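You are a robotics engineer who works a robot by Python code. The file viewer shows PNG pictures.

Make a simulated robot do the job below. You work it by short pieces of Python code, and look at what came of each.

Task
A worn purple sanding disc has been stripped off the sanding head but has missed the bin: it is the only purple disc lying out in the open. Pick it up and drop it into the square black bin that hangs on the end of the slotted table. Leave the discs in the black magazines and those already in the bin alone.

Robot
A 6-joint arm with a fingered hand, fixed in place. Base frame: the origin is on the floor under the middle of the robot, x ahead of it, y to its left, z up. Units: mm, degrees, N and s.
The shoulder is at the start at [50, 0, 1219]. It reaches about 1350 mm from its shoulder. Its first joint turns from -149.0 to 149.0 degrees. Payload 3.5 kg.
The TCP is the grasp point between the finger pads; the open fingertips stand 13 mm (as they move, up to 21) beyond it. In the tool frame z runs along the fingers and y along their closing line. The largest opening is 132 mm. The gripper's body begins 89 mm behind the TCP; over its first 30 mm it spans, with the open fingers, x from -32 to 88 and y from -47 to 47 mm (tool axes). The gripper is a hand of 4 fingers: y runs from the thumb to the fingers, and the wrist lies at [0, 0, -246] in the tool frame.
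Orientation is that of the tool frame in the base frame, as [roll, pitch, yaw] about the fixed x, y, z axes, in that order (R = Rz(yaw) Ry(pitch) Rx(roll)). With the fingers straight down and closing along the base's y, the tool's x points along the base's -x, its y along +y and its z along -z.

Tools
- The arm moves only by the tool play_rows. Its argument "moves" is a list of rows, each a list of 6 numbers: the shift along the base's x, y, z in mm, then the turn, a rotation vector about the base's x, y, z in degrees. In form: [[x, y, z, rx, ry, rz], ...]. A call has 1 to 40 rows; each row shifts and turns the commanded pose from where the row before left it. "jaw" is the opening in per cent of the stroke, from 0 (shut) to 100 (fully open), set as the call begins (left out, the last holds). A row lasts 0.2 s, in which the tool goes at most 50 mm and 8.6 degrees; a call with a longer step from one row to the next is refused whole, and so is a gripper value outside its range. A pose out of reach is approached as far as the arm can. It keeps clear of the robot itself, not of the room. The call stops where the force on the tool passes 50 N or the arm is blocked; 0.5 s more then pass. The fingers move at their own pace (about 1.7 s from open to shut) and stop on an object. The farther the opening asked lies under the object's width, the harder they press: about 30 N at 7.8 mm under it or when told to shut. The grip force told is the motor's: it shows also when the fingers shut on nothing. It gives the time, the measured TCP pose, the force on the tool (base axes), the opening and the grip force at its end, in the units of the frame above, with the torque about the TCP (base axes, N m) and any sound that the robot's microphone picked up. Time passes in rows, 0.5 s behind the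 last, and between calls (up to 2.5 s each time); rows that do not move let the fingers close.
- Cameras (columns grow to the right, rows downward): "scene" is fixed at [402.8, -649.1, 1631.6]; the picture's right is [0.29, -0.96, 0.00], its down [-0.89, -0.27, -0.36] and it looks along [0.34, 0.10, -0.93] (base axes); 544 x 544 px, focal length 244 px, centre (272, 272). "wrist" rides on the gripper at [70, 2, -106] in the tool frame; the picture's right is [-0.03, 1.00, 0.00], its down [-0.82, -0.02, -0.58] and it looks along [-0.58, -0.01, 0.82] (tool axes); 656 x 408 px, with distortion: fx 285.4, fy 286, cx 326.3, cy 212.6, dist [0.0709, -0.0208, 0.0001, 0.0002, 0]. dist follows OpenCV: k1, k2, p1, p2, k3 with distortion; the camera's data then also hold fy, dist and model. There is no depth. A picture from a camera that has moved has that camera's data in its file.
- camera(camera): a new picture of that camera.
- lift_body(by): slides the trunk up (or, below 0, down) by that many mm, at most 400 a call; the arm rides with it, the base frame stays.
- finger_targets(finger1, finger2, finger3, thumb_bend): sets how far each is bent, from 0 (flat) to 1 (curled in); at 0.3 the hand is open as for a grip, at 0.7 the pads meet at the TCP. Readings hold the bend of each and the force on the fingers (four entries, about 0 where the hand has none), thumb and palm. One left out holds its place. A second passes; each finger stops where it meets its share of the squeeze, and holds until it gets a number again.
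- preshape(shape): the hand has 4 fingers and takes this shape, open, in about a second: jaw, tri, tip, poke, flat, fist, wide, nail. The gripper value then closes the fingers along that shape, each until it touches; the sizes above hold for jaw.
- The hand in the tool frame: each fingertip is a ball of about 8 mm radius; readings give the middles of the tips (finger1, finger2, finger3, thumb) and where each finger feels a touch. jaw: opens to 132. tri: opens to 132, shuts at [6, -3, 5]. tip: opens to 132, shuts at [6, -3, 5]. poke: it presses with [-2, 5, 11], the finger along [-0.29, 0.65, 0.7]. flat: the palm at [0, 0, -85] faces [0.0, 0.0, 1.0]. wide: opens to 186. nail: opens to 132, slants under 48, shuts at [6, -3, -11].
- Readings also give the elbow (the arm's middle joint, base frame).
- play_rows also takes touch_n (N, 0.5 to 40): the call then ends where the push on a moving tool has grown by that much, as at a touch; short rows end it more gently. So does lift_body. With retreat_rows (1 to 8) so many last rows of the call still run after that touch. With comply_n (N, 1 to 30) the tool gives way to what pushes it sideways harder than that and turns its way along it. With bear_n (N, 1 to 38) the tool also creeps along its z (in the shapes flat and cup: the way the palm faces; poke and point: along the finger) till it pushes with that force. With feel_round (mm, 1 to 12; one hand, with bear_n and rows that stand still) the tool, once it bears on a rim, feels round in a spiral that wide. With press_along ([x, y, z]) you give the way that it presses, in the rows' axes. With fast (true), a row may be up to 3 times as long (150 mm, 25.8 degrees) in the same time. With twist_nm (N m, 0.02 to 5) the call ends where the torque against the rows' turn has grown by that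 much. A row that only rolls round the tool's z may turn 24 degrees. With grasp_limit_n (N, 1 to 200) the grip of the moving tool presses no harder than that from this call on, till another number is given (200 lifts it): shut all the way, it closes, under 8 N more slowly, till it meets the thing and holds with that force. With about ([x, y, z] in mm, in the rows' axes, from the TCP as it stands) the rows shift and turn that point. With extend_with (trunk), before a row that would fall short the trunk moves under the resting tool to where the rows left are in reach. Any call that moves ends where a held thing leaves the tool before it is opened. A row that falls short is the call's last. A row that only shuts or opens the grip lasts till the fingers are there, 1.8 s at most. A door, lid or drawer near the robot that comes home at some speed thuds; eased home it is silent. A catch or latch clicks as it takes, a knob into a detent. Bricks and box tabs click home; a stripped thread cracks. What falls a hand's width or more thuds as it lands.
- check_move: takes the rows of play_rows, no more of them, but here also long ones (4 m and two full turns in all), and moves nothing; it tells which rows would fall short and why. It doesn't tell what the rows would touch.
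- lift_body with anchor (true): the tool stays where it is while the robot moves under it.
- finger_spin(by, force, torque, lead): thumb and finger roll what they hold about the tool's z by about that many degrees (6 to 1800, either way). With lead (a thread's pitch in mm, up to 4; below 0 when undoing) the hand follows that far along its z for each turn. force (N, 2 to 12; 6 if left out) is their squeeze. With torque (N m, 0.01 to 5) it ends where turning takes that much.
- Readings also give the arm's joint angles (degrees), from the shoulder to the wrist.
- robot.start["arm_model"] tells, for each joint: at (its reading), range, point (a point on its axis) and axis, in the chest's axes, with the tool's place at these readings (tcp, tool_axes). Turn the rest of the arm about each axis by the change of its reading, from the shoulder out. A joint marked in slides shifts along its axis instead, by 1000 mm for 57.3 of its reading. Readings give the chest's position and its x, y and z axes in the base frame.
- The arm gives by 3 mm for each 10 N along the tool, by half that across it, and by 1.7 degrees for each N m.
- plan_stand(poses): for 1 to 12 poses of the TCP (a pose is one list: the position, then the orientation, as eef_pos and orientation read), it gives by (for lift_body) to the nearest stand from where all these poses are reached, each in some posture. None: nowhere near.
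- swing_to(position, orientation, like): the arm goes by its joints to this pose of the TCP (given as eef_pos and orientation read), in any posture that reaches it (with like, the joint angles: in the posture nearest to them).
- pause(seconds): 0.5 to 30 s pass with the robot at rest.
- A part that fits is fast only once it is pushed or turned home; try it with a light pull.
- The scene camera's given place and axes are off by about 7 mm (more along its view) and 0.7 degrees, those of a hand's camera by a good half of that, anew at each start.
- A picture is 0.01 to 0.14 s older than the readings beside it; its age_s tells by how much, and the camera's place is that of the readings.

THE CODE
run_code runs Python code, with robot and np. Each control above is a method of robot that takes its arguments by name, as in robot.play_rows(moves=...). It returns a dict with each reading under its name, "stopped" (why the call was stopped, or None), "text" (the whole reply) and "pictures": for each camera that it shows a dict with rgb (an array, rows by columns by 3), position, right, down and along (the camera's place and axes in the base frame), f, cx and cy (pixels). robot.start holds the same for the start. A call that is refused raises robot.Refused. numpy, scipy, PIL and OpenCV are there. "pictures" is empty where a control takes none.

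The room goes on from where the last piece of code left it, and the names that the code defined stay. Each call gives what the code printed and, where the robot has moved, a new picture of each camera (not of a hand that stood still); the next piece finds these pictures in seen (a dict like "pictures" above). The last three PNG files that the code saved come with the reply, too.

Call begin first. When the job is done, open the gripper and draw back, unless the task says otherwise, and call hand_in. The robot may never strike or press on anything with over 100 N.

Request:
begin()

```text
The code runs in /workdir/runs/start0.
t: 0.0
eef_pos: [964.3, -43.8, 973.0]
orientation: [-180.0, 0.0, 180.0]
ft_force: [-0.1, -0.5, -0.1]
torque: [0.0, -0.04, 0.0]
gripper_width: 132.3
grip_force: 0.1
shape: jaw
bend: [0.3, 0.3, 0.3, 0.3]
finger forces: [0.0, 0.0, 0.0, 0.0, 0.0, 0.0]
fingertips: [[18.4, 74.0, 5.5], [-17.8, 74.4, 5.1], [-17.8, -74.8, 5.0], [18.2, -74.5, 4.0]]
joint angles: [2.7, 0.0, 11.1, 13.8, 0.0, -90.0, -92.7]
elbow: [864.3, -38.4, 1219.3]
trunk travel left (down, up): [-884.0, 86.0]
chest position: [0.0, -0.6, 1218.9]
chest axes: [[1.0, 0.0, 0.0], [0.0, 1.0, 0.0], [0.0, 0.0, 1.0]]
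at 0 s; pictures: scene, wrist
```

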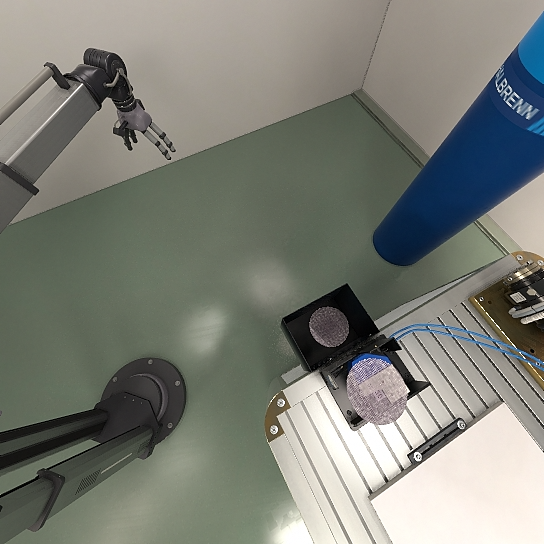

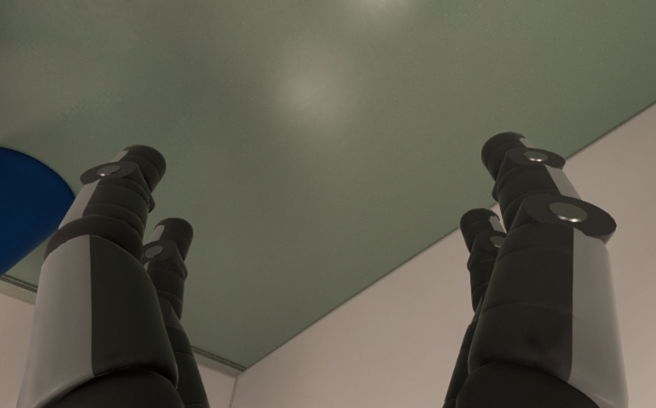

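```python
from PIL import Image
import cv2
s=robot.start
print(s.keys())
for k,v in s.items():
    if k not in('pictures','text'): print(k,v)
for n,p in s['pictures'].items():
    print(n,{k:v for k,v in p.items() if k!='rgb'})
im=Image.fromarray(s['pictures']['scene']['rgb'])
im.crop((260,260,460,460)).resize((1000,1000),Image.LANCZOS).save('a.png')
im.resize((1088,1088),Image.LANCZOS).save('b.png')
```

```text
dict_keys(['stopped', 'text', 't', 'eef_pos', 'orientation', 'ft_force', 'torque', 'gripper_width', 'grip_force', 'shape', 'bend', 'finger forces', 'fingertips', 'joint angles', 'elbow', 'trunk travel left (down, up)', 'chest position', 'chest axes', 'pictures', 'arm_model'])
stopped None
t 0.0
eef_pos [964.3, -43.8, 973.0]
orientation [-180.0, 0.0, 180.0]
ft_force [-0.1, -0.5, -0.1]
torque [0.0, -0.04, 0.0]
gripper_width 132.3
grip_force 0.1
shape jaw
bend [0.3, 0.3, 0.3, 0.3]
finger forces [0.0, 0.0, 0.0, 0.0, 0.0, 0.0]
fingertips [[18.4, 74.0, 5.5], [-17.8, 74.4, 5.1], [-17.8, -74.8, 5.0], [18.2, -74.5, 4.0]]
joint angles [2.7, 0.0, 11.1, 13.8, 0.0, -90.0, -92.7]
elbow [864.3, -38.4, 1219.3]
trunk travel left (down, up) [-884.0, 86.0]
chest position [0.0, -0.6, 1218.9]
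chest axes [[1.0, 0.0, 0.0], [0.0, 1.0, 0.0], [0.0, 0.0, 1.0]]
arm_model {'at': [2.67, 0.0, 11.14, 13.79, -0.01, -90.0, -92.67], 'range': [[-147.0, 147.0], [0.0, 0.0], [0.0, 18.0], [0.0, 18.0], [-164.0, 164.0], [-115.0, 115.0], [-172.0, 172.0]], 'point': [[50.0, 0.0, -110.0], [50.0, 0.0, 0.0], [603.9, -25.8, 0.0], [864.4, -38.0, 0.0], [864.4, -38.0, 0.0], [964.3, -42.6, 0.0], [964.3, -42.6, -65.0]], 'axis': [[0.0, 0.0, -1.0], [0.0, 0.0, 0.0], [0.9989, -0.0466, 0.0], [0.9989, -0.0466, 0.0], [0.9989, -0.0466, 0.0], [-0.0466, -0.9989, 0.0001], [0.0, -0.0001, -1.0]], 'slides': [False, False, True, True, False, False, False], 'tcp': [964.3, -42.7, -246.4], 'tool_axes': [[-1.0, 0.0, 0.0], [0.0, 1.0, -0.0001], [0.0, -0.0001, -1.0]]}
scene {'position': array([ 402.8, -649.1, 1631.6]), 'right': array([ 0.2898, -0.9571,  0.    ]), 'down': array([-0.8935, -0.2706, -0.3582]), 'along': array([ 0.3429,  0.1038, -0.9336]), 'f': 243.8, 'cx': 272.0, 'cy': 272.0, 'age_s': 0.098}
wrist {'position': array([ 894. ,  -41.6, 1079. ]), 'right': array([0.0259, 0.9997, 0.001 ]), 'down': array([ 0.8156, -0.0217,  0.5783]), 'along': array([ 0.5781, -0.0141, -0.8158]), 'f': 285.4, 'cx': 326.3, 'cy': 212.6, 'fy': 286.0, 'dist': array([ 0.0709, -0.0208,  0.0001,  0.0002,  0.    ]), 'model': 'radial', 'age_s': 0.126}
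at 0 s; pictures: a.png, b.png
```

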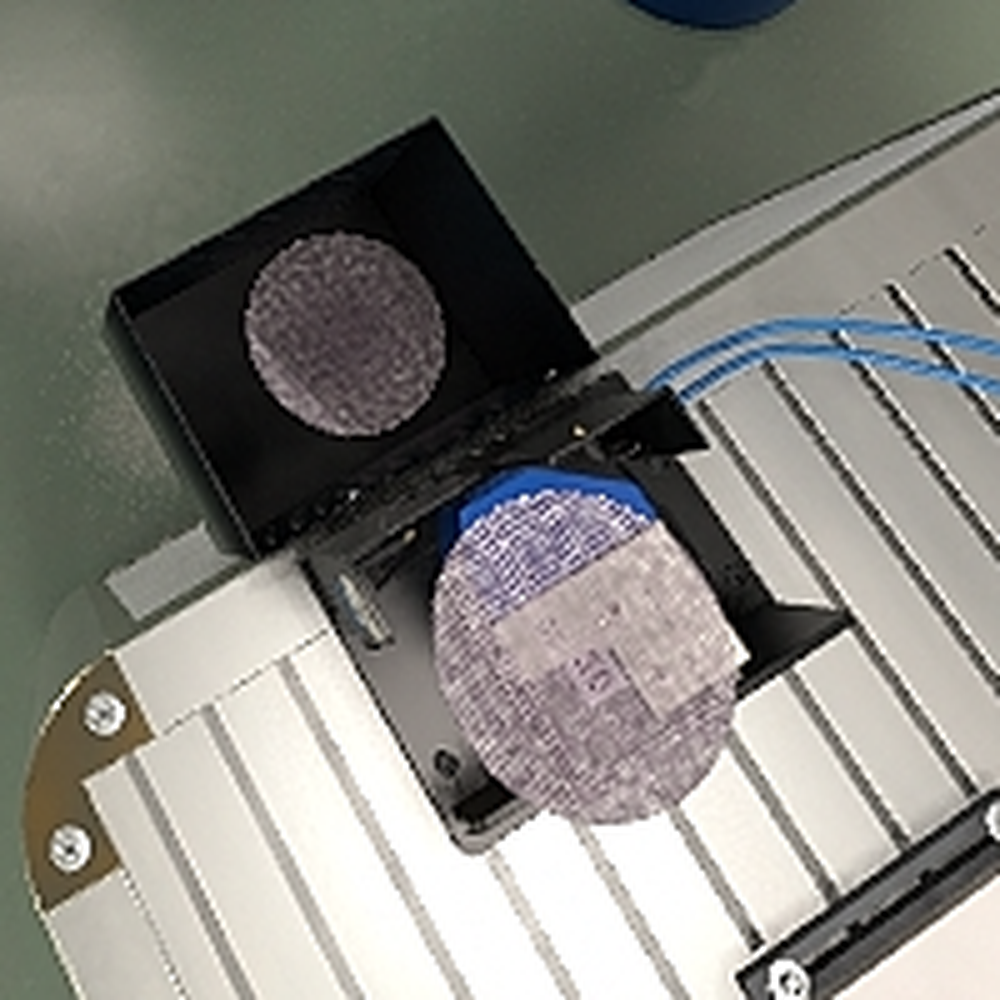

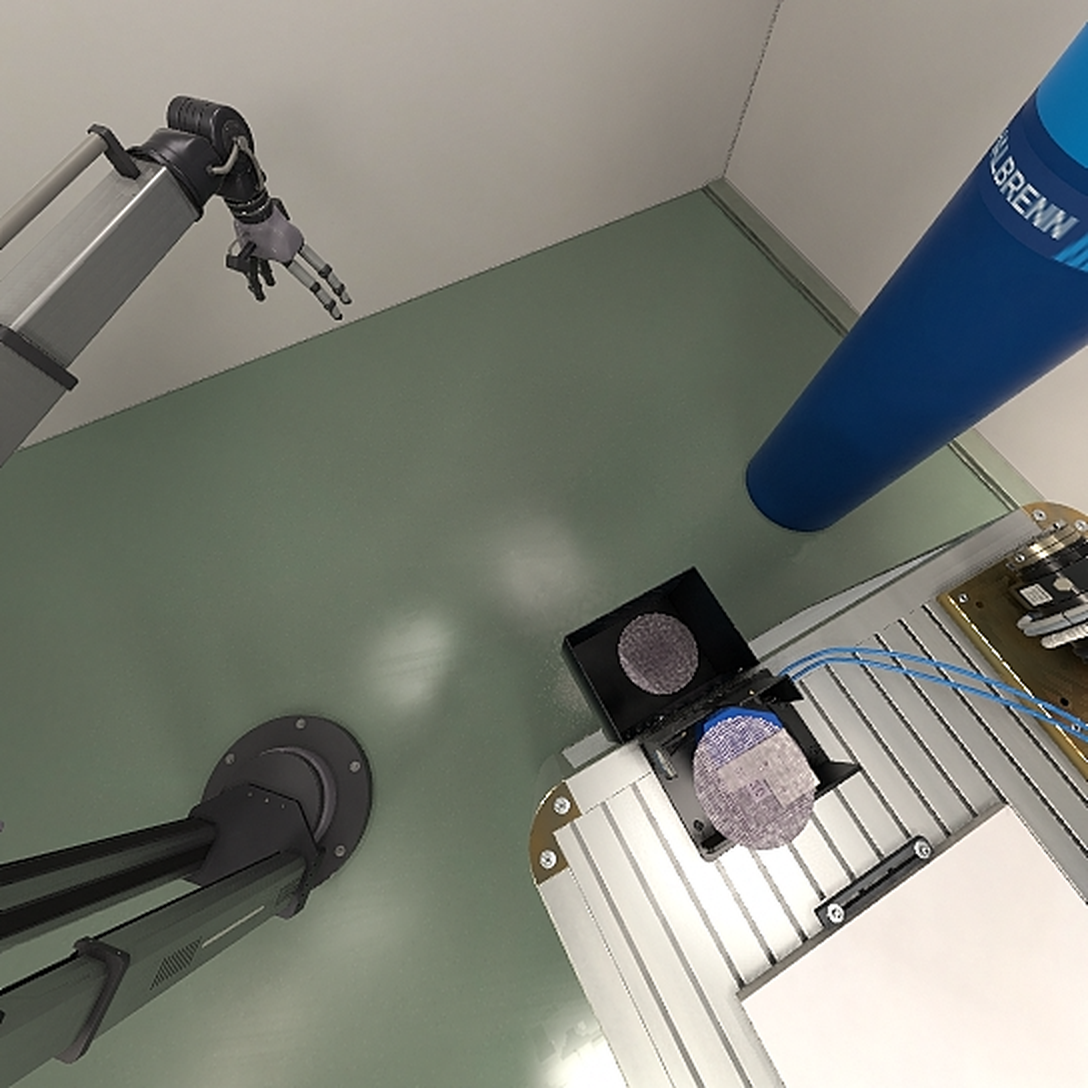

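```python
from scipy.spatial.transform import Rotation as Rot
last={'r':robot.start}
def show(r):
    last['r']=r
    print({k:r.get(k) for k in ('stopped','t','eef_pos','orientation','ft_force','torque','gripper_width','grip_force','joint angles','trunk travel left (down, up)')})
    return r
def pose():
    r=last['r']; return np.array(r['eef_pos'],float),Rot.from_euler('xyz',r['orientation'],degrees=True)
def rows_to(p,R=None,step=30,astep=6):
    p0,R0=pose()
    if R is None: R=R0
    d=np.array(p,float)-p0; rv=(R*R0.inv()).as_rotvec(degrees=True)
    n=int(max(1,np.ceil(np.linalg.norm(d)/step),np.ceil(np.linalg.norm(rv)/astep)))
    return [list(map(float,np.r_[d/n,rv/n]))]*n
def go(p,R=None,step=30,astep=6,**k):
    rows=rows_to(p,R,step,astep)
    for i in range(0,len(rows),40):
        r=show(robot.play_rows(moves=rows[i:i+40],**k))
        if r['stopped']: break
    return r
def down(az):
    return Rot.from_euler('z',az,degrees=True)*Rot.from_euler('xyz',[180,0,180],degrees=True)
def ray(c,u,v):
    x=(u-c['cx'])/c['f']; y=(v-c['cy'])/c.get('fy',c['f'])
    if 'dist' in c:
        K=np.array([[c['f'],0,c['cx']],[0,c['fy'],c['cy']],[0,0,1]])
        x,y=cv2.undistortPoints(np.array([[[u,v]]],float),K,np.array(c['dist']))[0,0]
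    return np.array(c['position']),np.array(c['along'])+x*np.array(c['right'])+y*np.array(c['down'])
def onz(c,u,v,z):
    o,d=ray(c,u,v); return o+d*(z-o[2])/d[2]
def proj(c,P):
    P=np.atleast_2d(P)-c['position']
    X=np.c_[P@c['right'],P@c['down'],P@c['along']]
    K=np.array([[c['f'],0,c['cx']],[0,c.get('fy',c['f']),c['cy']],[0,0,1]])
    return cv2.projectPoints(X,np.zeros(3),np.zeros(3),K,np.array(c.get('dist',np.zeros(5))))[0][:,0]
def tri(obs):
    A=np.zeros((3,3));b=np.zeros(3);L=[]
    for c,u,v in obs:
        o,d=ray(c,u,v);d=d/np.linalg.norm(d);M=np.eye(3)-np.outer(d,d);A+=M;b+=M@o;L.append((M,o))
    P=np.linalg.solve(A,b)
    return P.round(1),[round(float(np.linalg.norm(M@(P-o))),1) for M,o in L]
def crop(c,box,s,name):
    im=Image.fromarray(c['rgb']).crop(box); im.resize((im.width*s,im.height*s),Image.LANCZOS).save(name)
S0=robot.start['pictures']['scene']
show(robot.lift_body(by=80))
go([650,-30,1053])
def polar(r,az,z): return [50+r*np.cos(np.radians(az)),r*np.sin(np.radians(az)),z]
for az in (-20,-40,-62):
    go(polar(600,az,1053),down(az))
```

```text
{'stopped': None, 't': 1.5, 'eef_pos': [963.6, -43.3, 1051.9], 'orientation': [-180.0, 0.0, 180.0], 'ft_force': [-0.5, -0.5, 0.3], 'torque': [0.0, -0.04, 0.01], 'gripper_width': 132.3, 'grip_force': 0.0, 'joint angles': [2.7, 0.0, 11.1, 13.8, 0.0, -90.0, -92.7], 'trunk travel left (down, up)': [-964.0, 6.0]}
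{'stopped': None, 't': 4.3, 'eef_pos': [652.1, -29.7, 1051.6], 'orientation': [-180.0, 0.0, 180.0], 'ft_force': [0.1, -0.4, -0.3], 'torque': [0.01, 0.01, -0.03], 'gripper_width': 132.3, 'grip_force': 0.2, 'joint angles': [2.8, 0.0, 2.3, 4.7, 0.0, -90.0, -92.8], 'trunk travel left (down, up)': [-964.0, 6.0]}
{'stopped': None, 't': 6.0, 'eef_pos': [611.1, -205.1, 1051.0], 'orientation': [-180.0, 0.0, 160.2], 'ft_force': [-1.0, 0.1, -0.2], 'torque': [-0.01, 0.02, 0.01], 'gripper_width': 132.3, 'grip_force': 0.1, 'joint angles': [20.3, 0.0, 2.2, 4.5, 0.0, -90.0, -90.5], 'trunk travel left (down, up)': [-964.0, 6.0]}
{'stopped': None, 't': 6.7, 'eef_pos': [600.2, -222.1, 1052.2], 'orientation': [180.0, -0.1, 158.3], 'ft_force': [-0.3, 0.1, 0.3], 'torque': [-0.03, -0.02, 0.0], 'gripper_width': 132.3, 'grip_force': 0.0, 'joint angles': [22.2, 0.0, 2.2, 4.4, 0.1, -90.0, -90.5], 'trunk travel left (down, up)': [-964.0, 6.0]}
{'stopped': None, 't': 10.0, 'eef_pos': [332.6, -531.6, 1053.1], 'orientation': [179.8, -0.1, 117.7], 'ft_force': [0.2, 0.2, 0.1], 'torque': [0.0, 0.02, 0.01], 'gripper_width': 132.3, 'grip_force': 0.0, 'joint angles': [62.0, 0.0, 2.4, 4.5, 0.2, -90.1, -89.8], 'trunk travel left (down, up)': [-964.0, 6.0]}
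at 10 s; pictures: scene, wrist
```

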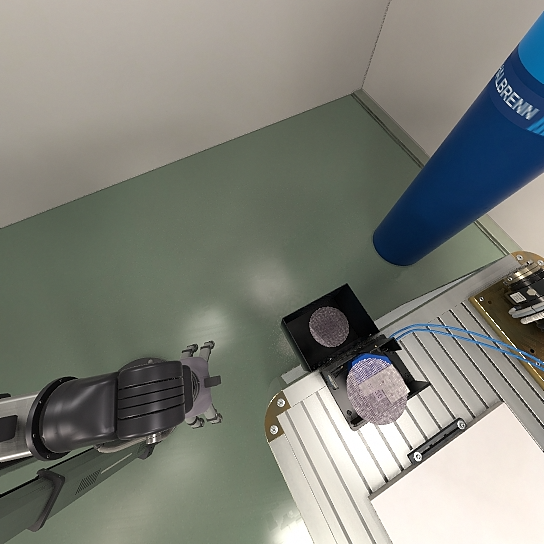

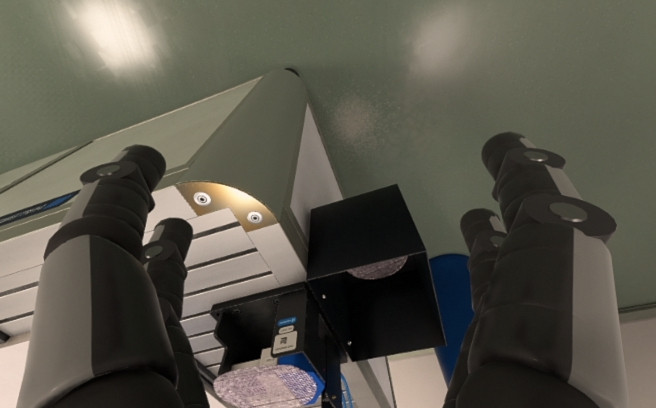

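```python
W1=seen['wrist'];S1=seen['scene']
crop(W1,(170,160,470,408),4,'a.png')
print(last['r']['text'])
print('screw1',tri([(S0,281,402.7),(W1,254.5,218)]))
print('screw2',tri([(S0,274,429.5),(W1,202,198.5)]))
print('disc',tri([(S0,377.5,391),(W1,266,385)]))
print('bin corner',tri([(S0,281.5,319),(W1,426,251)]))
print('bin corner',tri([(S0,347,283.5),(W1,446,345)]))
print('bin corner',tri([(S0,311,372),(W1,307,279)]))
print('bin corner',tri([(S0,380,331),(W1,352,361)]))
```

```text
t: 10.0
eef_pos: [332.6, -531.6, 1053.1]
orientation: [179.8, -0.1, 117.7]
ft_force: [0.2, 0.2, 0.1]
torque: [0.0, 0.02, 0.01]
gripper_width: 132.3
grip_force: 0.0
shape: jaw
bend: [0.3, 0.3, 0.3, 0.3]
finger forces: [0.1, 0.0, 0.0, 0.0, 0.0, 0.0]
fingertips: [[18.4, 74.0, 5.5], [-17.8, 74.4, 5.1], [-17.8, -74.8, 5.0], [18.2, -74.5, 4.0]]
joint angles: [62.0, 0.0, 2.4, 4.5, 0.2, -90.1, -89.8]
elbow: [283.4, -438.9, 1301.5]
joints allow a turn about the tool's z of: [260.0, -80.0]
trunk travel left (down, up): [-964.0, 6.0]
chest position: [-0.4, -0.1, 1299.1]
chest axes: [[1.0, 0.0, 0.0], [0.0, 1.0, 0.0], [0.0, 0.0, 1.0]]
screw1 (array([ 316.7, -701.3,  867.1]), [0.9, 0.9])
screw2 (array([ 250.9, -700.8,  867.6]), [0.2, 0.2])
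disc (array([ 423.6, -919.7,  952.6]), [1.2, 1.2])
bin corner (array([ 536.6, -640.8,  880.8]), [3.4, 3.4])
bin corner (array([ 712.6, -813.5,  871.6]), [2.6, 2.6])
bin corner (array([ 417.4, -761.1,  880.1]), [1.4, 1.4])
bin corner (array([ 590.9, -937.7,  871.1]), [2.4, 2.4])
at 10 s; pictures: a.png
```

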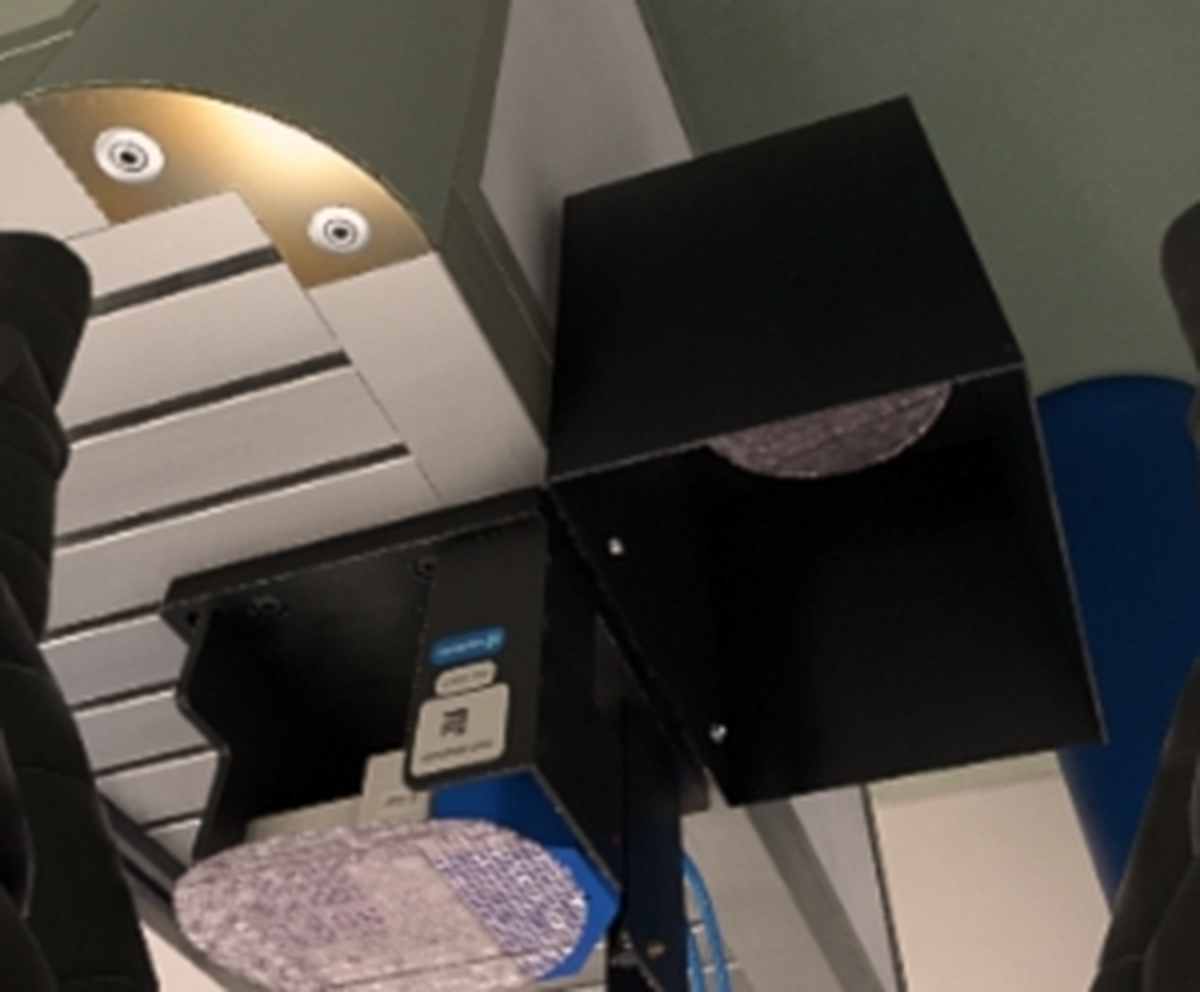

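```python
def wpose(r,az,pitch,zc=1299,yaw=0):
    # wrist at radius r, azimuth az; hand pitched outward by pitch; yaw about tool z
    R=Rot.from_euler('z',az,degrees=True)*Rot.from_euler('y',-pitch,degrees=True)*down(0)*Rot.from_euler('z',yaw,degrees=True)
    w=np.array(polar(r,az,zc))
    return w+R.apply([0,0,246.4]),R
p,R=wpose(640,-66,25)
go(p,R,step=20,astep=4)
W2=robot.camera(camera='wrist')['pictures']['wrist']
Image.fromarray(W2['rgb']).rotate(180).resize((1312,816),Image.LANCZOS).save('a.png')
```

```text
{'stopped': None, 't': 10.4, 'eef_pos': [332.9, -531.3, 1052.7], 'orientation': [179.9, 0.5, 117.7], 'ft_force': [0.0, -0.6, 0.0], 'torque': [-0.02, 0.01, 0.0], 'gripper_width': 132.3, 'grip_force': 0.0, 'joint angles': [62.0, 0.0, 2.4, 4.5, 0.1, -89.6, -89.8], 'trunk travel left (down, up)': [-964.0, 6.0]}
at 10 s; pictures: scene, wrist, a.png
```

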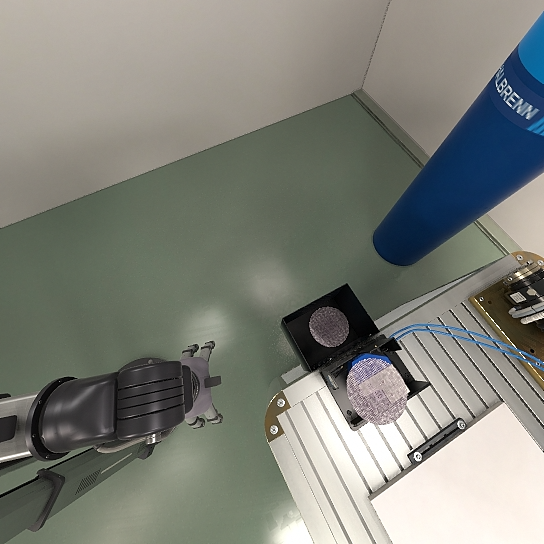

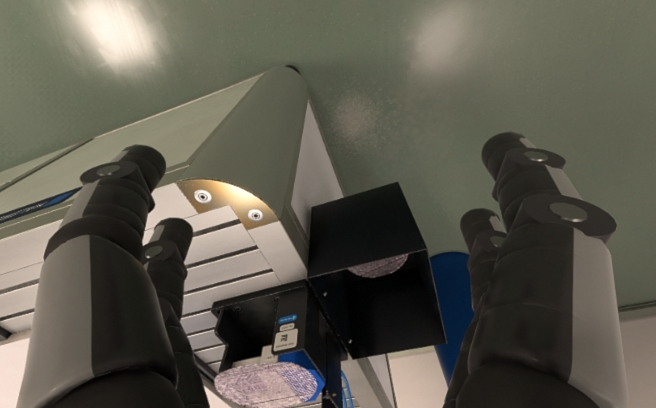

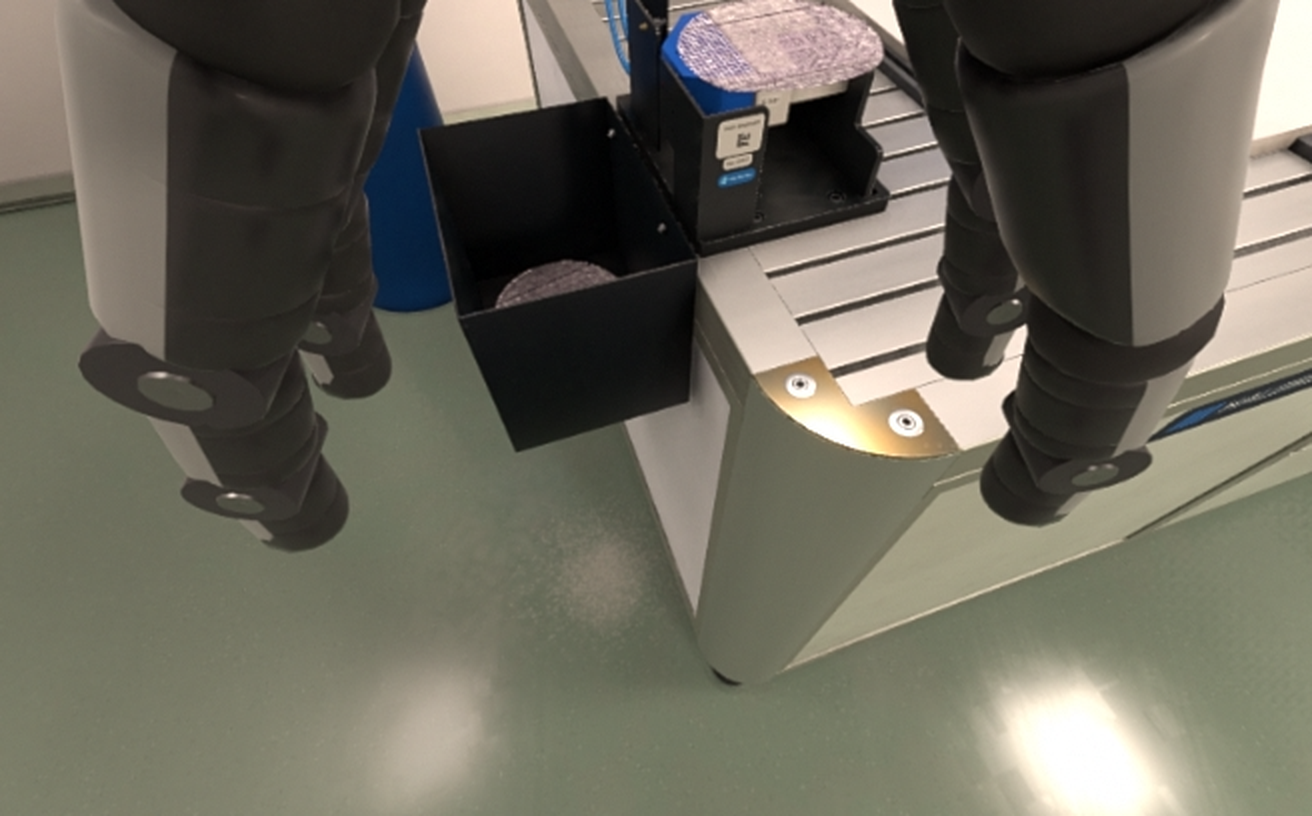

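```python
print(last['r']['text'])
def wrist_now():
    p,R=pose(); return p-R.apply([0,0,246.4])
def wrows(p,R,step=20,astep=4):
    # interpolate with the wrist point on a polar path
    p0,R0=pose(); w0=wrist_now(); w1=np.array(p)-R.apply([0,0,246.4])
    rv=(R*R0.inv()).as_rotvec()
    n=int(max(1,np.ceil(np.linalg.norm(np.array(p)-p0)/step),np.ceil(np.degrees(np.linalg.norm(rv))/astep)))
    rows=[];pp=p0
    def pol(w): return np.array([np.hypot(w[0]-50,w[1]),np.degrees(np.arctan2(w[1],w[0]-50)),w[2]])
    a,b=pol(w0),pol(w1)
    for i in range(1,n+1):
        Ri=Rot.from_rotvec(rv*i/n)*R0
        pi=np.array(polar(*(a+(b-a)*i/n)))+Ri.apply([0,0,246.4])
        rows.append(list(map(float,np.r_[pi-pp,np.degrees(rv)/n])));pp=pi
    return rows
p,R=wpose(640,-66,25,zc=1297)
print(robot.check_move(moves=wrows(p,R))['text'])
```

```text
t: 10.4
eef_pos: [332.9, -531.3, 1052.7]
orientation: [179.9, 0.5, 117.7]
ft_force: [0.0, -0.6, 0.0]
torque: [-0.02, 0.01, 0.0]
gripper_width: 132.3
grip_force: 0.0
shape: jaw
bend: [0.3, 0.3, 0.3, 0.3]
finger forces: [0.1, 0.1, 0.1, 0.0, 0.1, 0.0]
fingertips: [[18.4, 74.0, 5.5], [-17.8, 74.4, 5.1], [-17.8, -74.8, 5.0], [18.2, -74.5, 4.0]]
joint angles: [62.0, 0.0, 2.4, 4.5, 0.1, -89.6, -89.8]
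elbow: [285.7, -443.1, 1298.9]
out of reach, approached as far as the arm can: row 1 (row 1: the arm can't take that pose from this posture; short by 19.0 mm and 3.0 degrees)
joints allow a turn about the tool's z of: [260.0, -80.0]
trunk travel left (down, up): [-964.0, 6.0]
chest position: [-0.4, -0.1, 1299.1]
chest axes: [[1.0, 0.0, 0.0001], [0.0, 1.0, 0.0001], [-0.0001, -0.0001, 1.0]]
every row is in reach
fingertips at the last pose, as now bent (base frame): [[416.0, -636.0, 1062.0], [429.0, -666.0, 1077.0], [294.0, -726.0, 1077.0], [281.0, -697.0, 1062.0]]
at 10 s; pictures: scene, wrist
```

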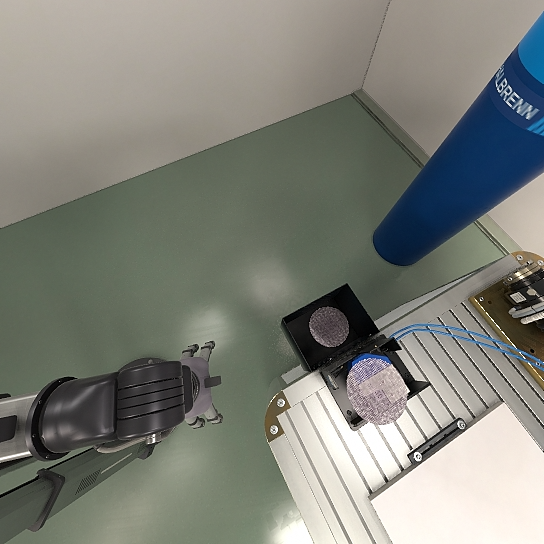

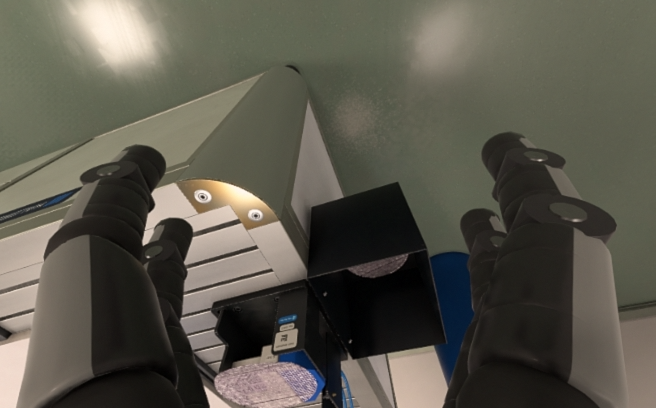

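```python
def wgo(p,R,step=20,astep=4,**k):
    rows=wrows(p,R,step,astep)
    for i in range(0,len(rows),40):
        r=show(robot.play_rows(moves=rows[i:i+40],**k))
        if 'out of reach' in r['text']: print([l for l in r['text'].split('\n') if 'out of reach' in l]); break
        if r['stopped']: break
    return r
def snap(name='a.png',rot=180):
    c=robot.camera(camera='wrist')['pictures']['wrist']
    Image.fromarray(c['rgb']).rotate(rot).resize((1312,816),Image.LANCZOS).save(name)
    return c
wgo(p,R)
W2=snap()
```

```text
{'stopped': None, 't': 12.6, 'eef_pos': [352.2, -678.5, 1074.9], 'orientation': [-179.7, 24.4, 114.4], 'ft_force': [-0.2, 0.3, -0.4], 'torque': [0.01, 0.01, -0.01], 'gripper_width': 132.3, 'grip_force': 0.0, 'joint angles': [66.0, 0.0, 3.6, 5.6, -0.1, -65.6, -90.3], 'trunk travel left (down, up)': [-964.0, 6.0]}
at 13 s; pictures: scene, wrist, a.png
```

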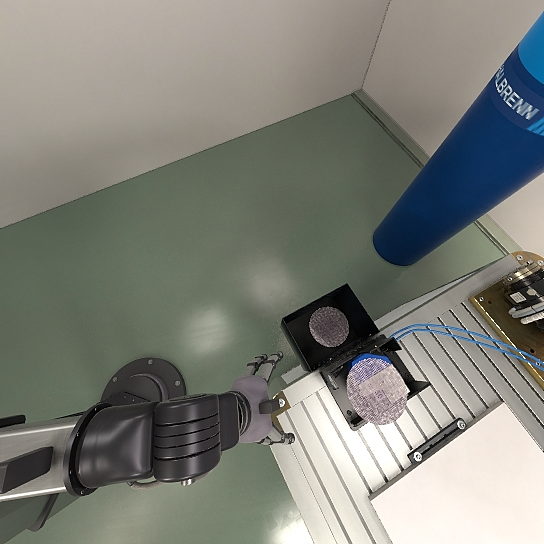

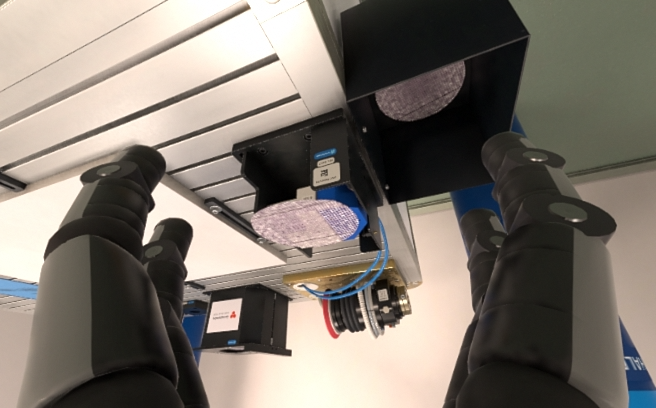

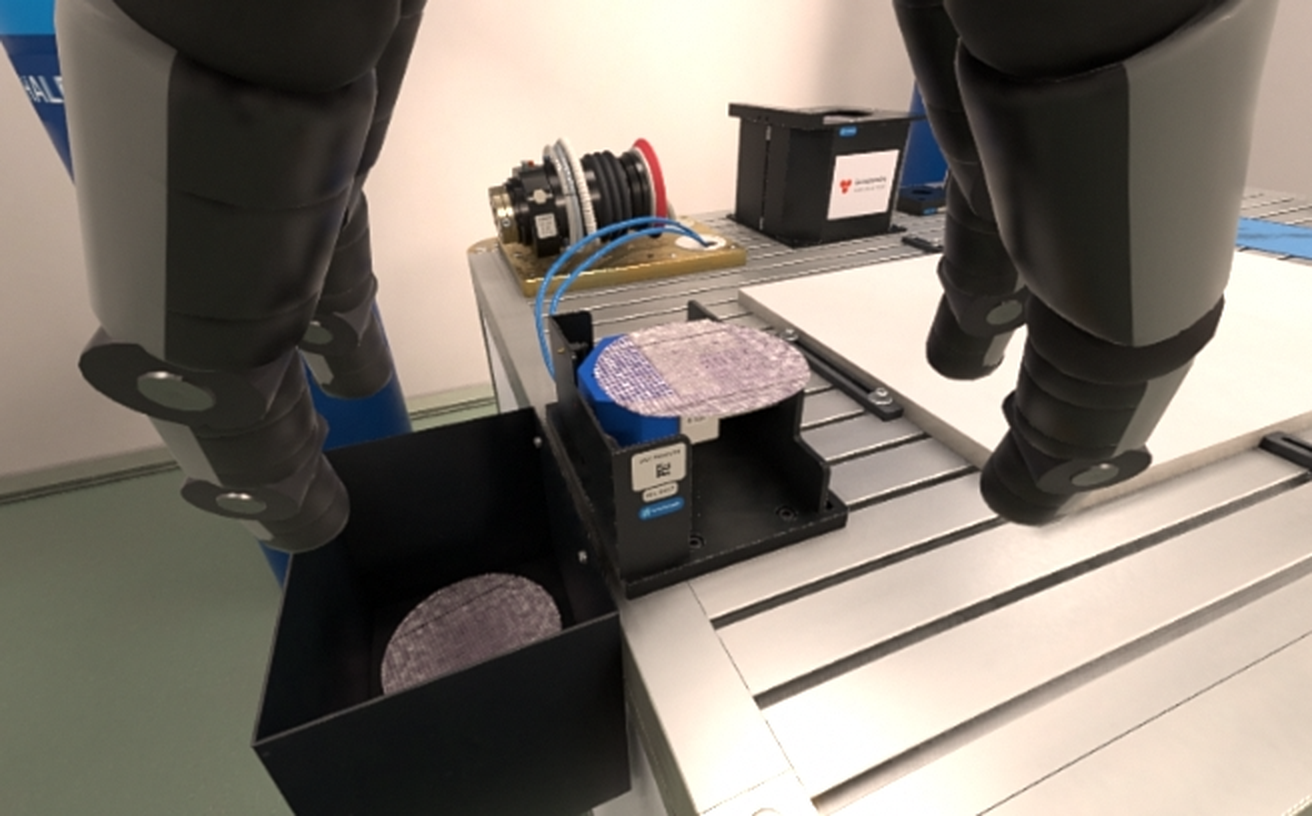

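```python
p,R=wpose(780,-68,20,zc=1297)
wgo(p,R)
W3=snap()
crop(W3,(190,100,470,330),4,'b.png')
```

```text
{'stopped': None, 't': 13.8, 'eef_pos': [364.1, -730.9, 1071.9], 'orientation': [180.0, 22.6, 113.3], 'ft_force': [0.7, 0.1, -0.6], 'torque': [0.02, -0.01, -0.01], 'gripper_width': 132.3, 'grip_force': 0.1, 'joint angles': [66.8, 0.0, 5.3, 7.3, 0.0, -67.3, -90.1], 'trunk travel left (down, up)': [-964.0, 6.0]}
["out of reach, approached as far as the arm can: row 4 (row 4: the arm can't take that pose from this posture; short by 18.0 mm and 1.0 degrees)"]
at 14 s; pictures: scene, wrist, a.png, b.png
```

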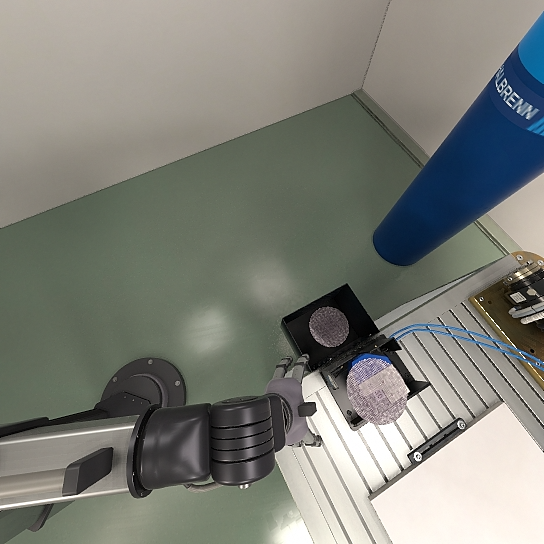

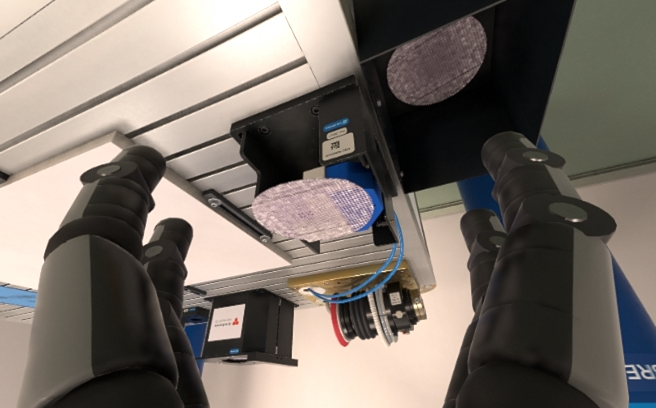

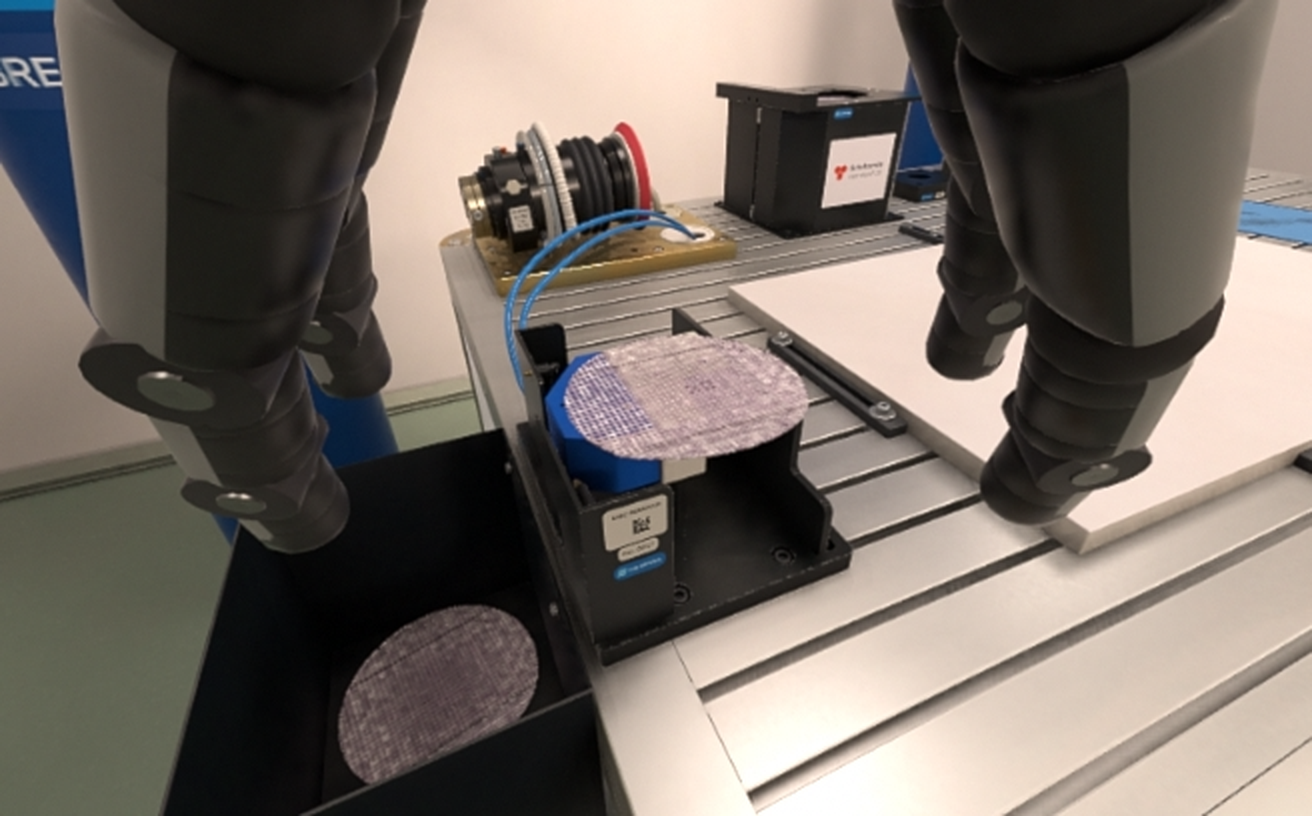

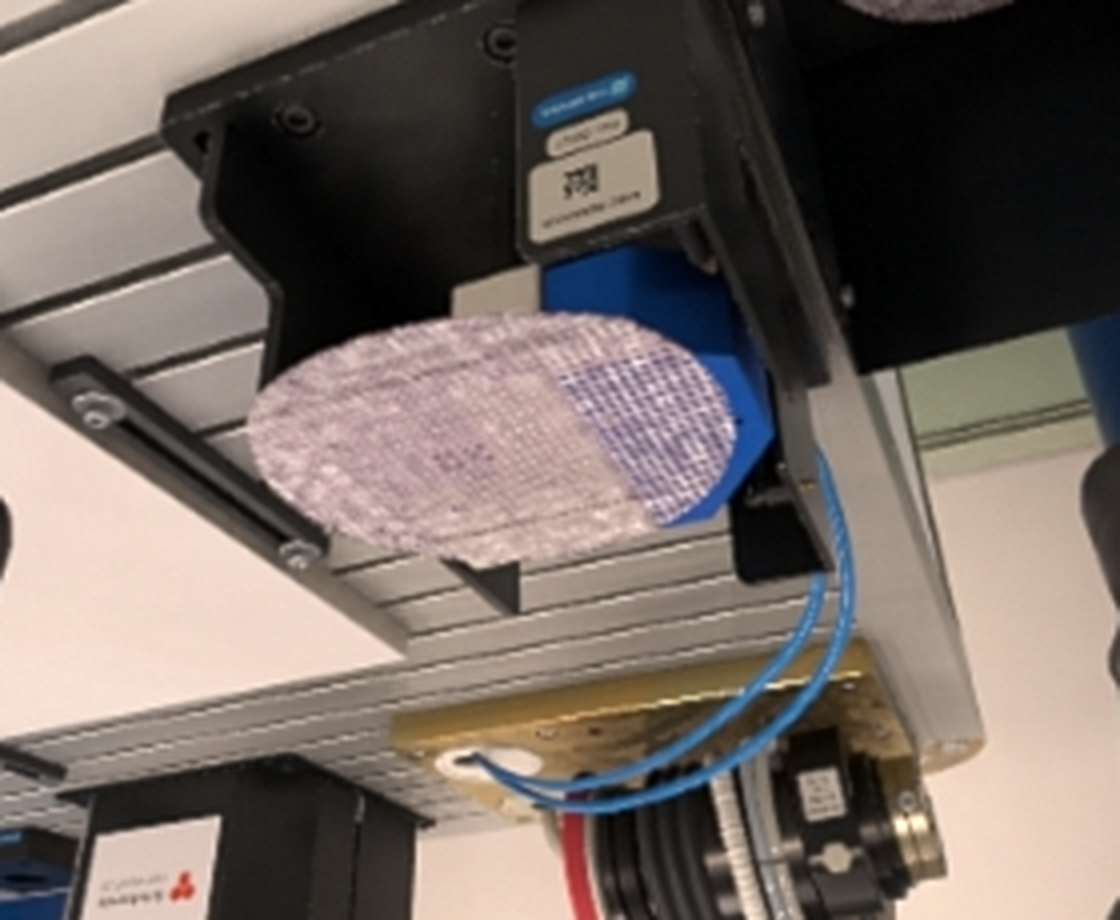

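```python
p,R=wpose(850,-68,10,zc=1290)
print(p,robot.check_move(moves=wrows(p,R))['text'])
wgo(p,R,step=15)
W4=snap()
crop(W4,(190,100,470,330),4,'b.png')
```

```text
[ 384.44386337 -827.77760943 1047.34336966] would fall short: row 3, 5 (row 3: the arm can't take that pose from this posture; short by 19.0 mm and 2.0 degrees; no clear posture reaches the last pose from here; with extend_with the robot looks for a place from which the rows are in reach)
fingertips at the last pose, as now bent (base frame): [[448.0, -786.0, 1040.0], [461.0, -819.0, 1047.0], [323.0, -874.0, 1047.0], [310.0, -841.0, 1040.0]]
{'stopped': None, 't': 14.9, 'eef_pos': [371.6, -765.8, 1064.6], 'orientation': [180.0, 18.0, 112.5], 'ft_force': [1.0, 0.2, -0.2], 'torque': [-0.02, 0.01, 0.0], 'gripper_width': 132.3, 'grip_force': 0.0, 'joint angles': [67.2, 0.0, 6.9, 8.8, -0.1, -72.0, -89.7], 'trunk travel left (down, up)': [-964.0, 6.0]}
["out of reach, approached as far as the arm can: row 3 (row 3: the arm can't take that pose from this posture; short by 9.0 mm and 1.0 degrees)"]
at 15 s; pictures: scene, wrist, a.png, b.png
```

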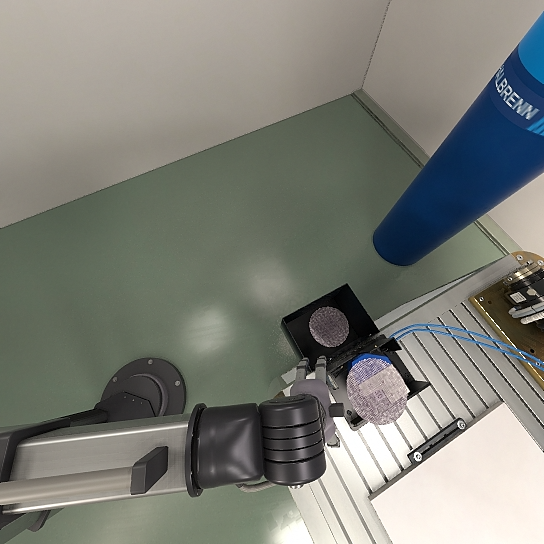

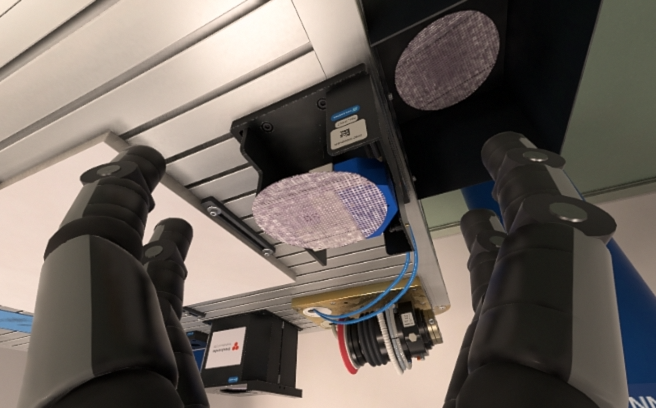

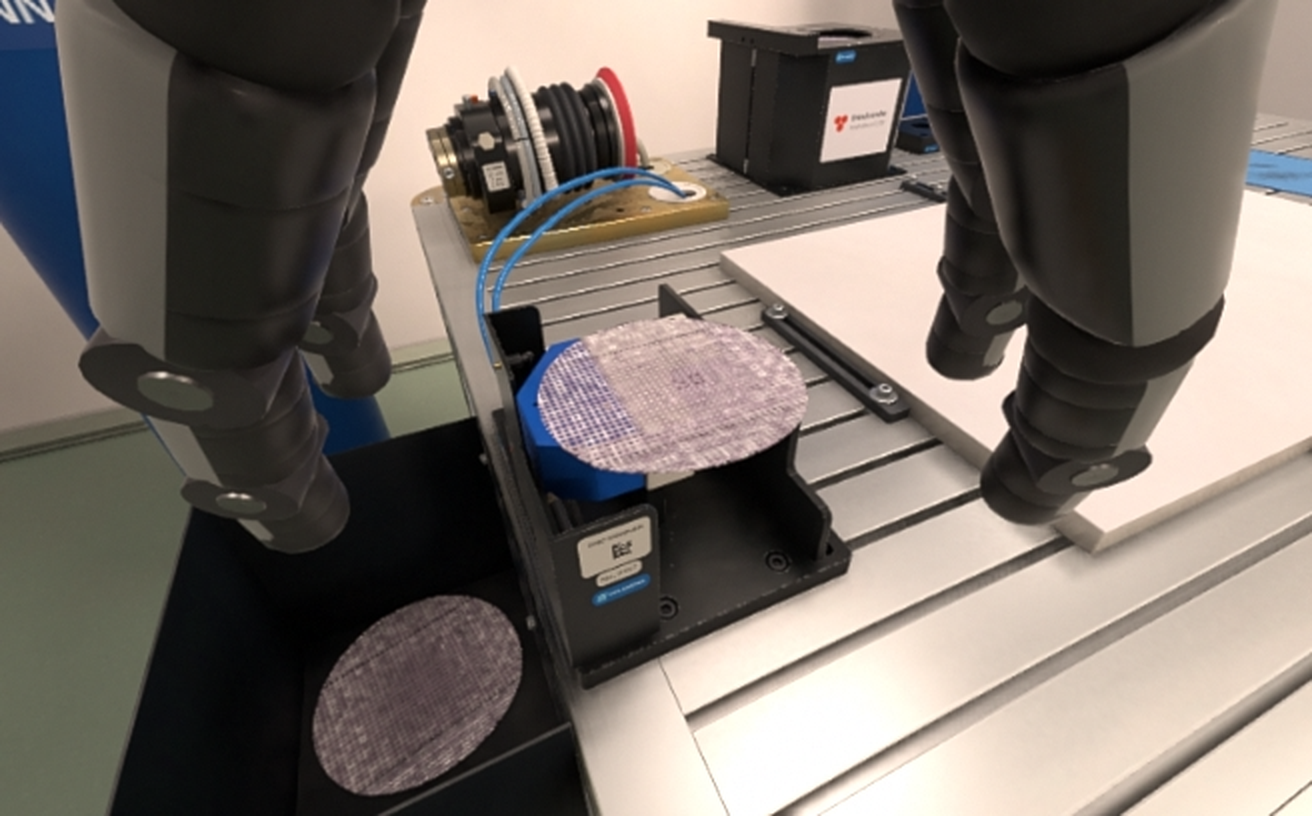

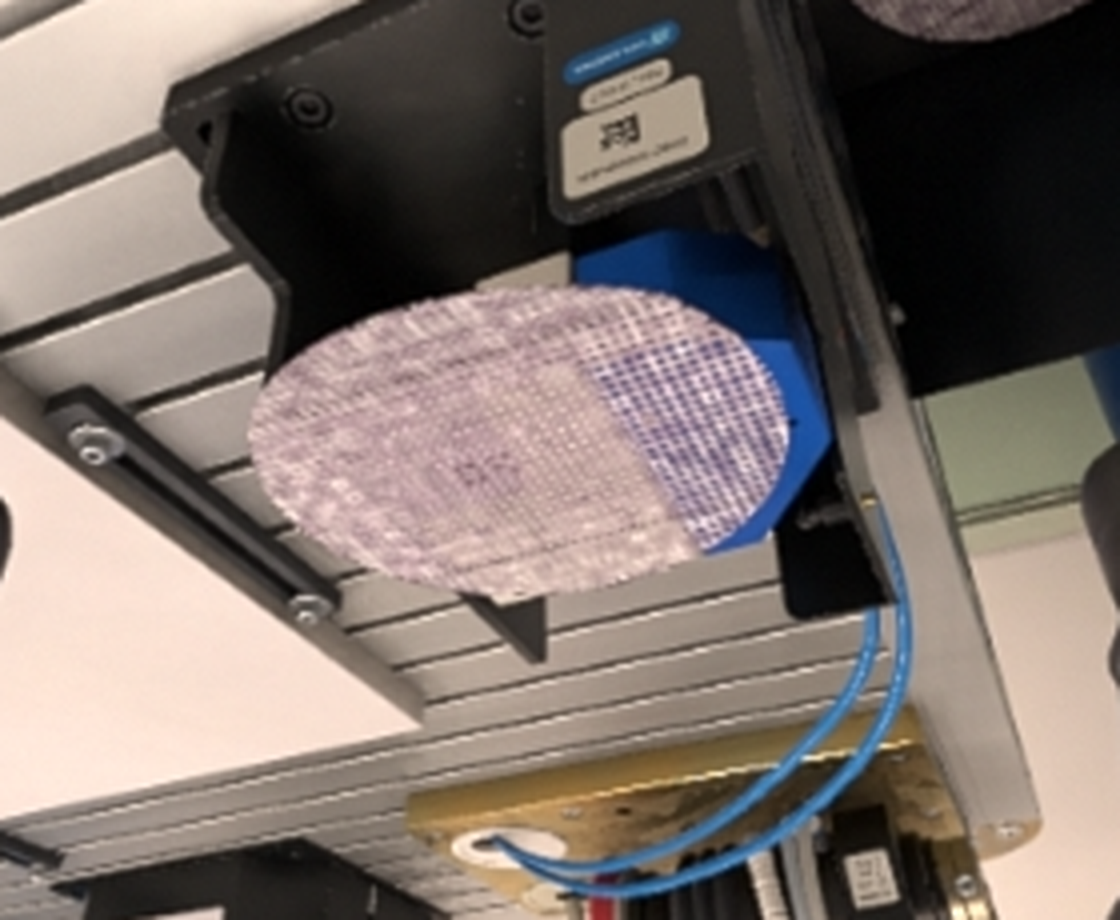

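```python
print(wrist_now(), last['r']['chest position'])
p,R=wpose(880,-68,5,zc=wrist_now()[2])
print(p,robot.check_move(moves=wrows(p,R))['text'])
wgo(p,R,step=15)
print(wrist_now())
W5=snap()
crop(W5,(190,100,470,330),4,'b.png')
```

```text
[ 342.46179945 -695.45416104 1298.94032562] [-0.4, 0.3, 1299.4]
[ 387.69854436 -835.83322756 1053.47795201] every row is in reach
fingertips at the last pose, as now bent (base frame): [[451.0, -793.0, 1048.0], [464.0, -826.0, 1052.0], [327.0, -881.0, 1051.0], [314.0, -848.0, 1048.0]]
{'stopped': None, 't': 16.3, 'eef_pos': [389.7, -836.4, 1053.3], 'orientation': [179.9, 5.0, 112.1], 'ft_force': [0.2, -0.4, -0.4], 'torque': [-0.01, 0.0, -0.02], 'gripper_width': 132.3, 'grip_force': 0.1, 'joint angles': [67.9, 0.0, 10.5, 12.4, 0.2, -84.9, -90.1], 'trunk travel left (down, up)': [-964.0, 6.0]}
[ 381.22207778 -816.66446064 1298.76199975]
at 16 s; pictures: scene, wrist, a.png, b.png
```

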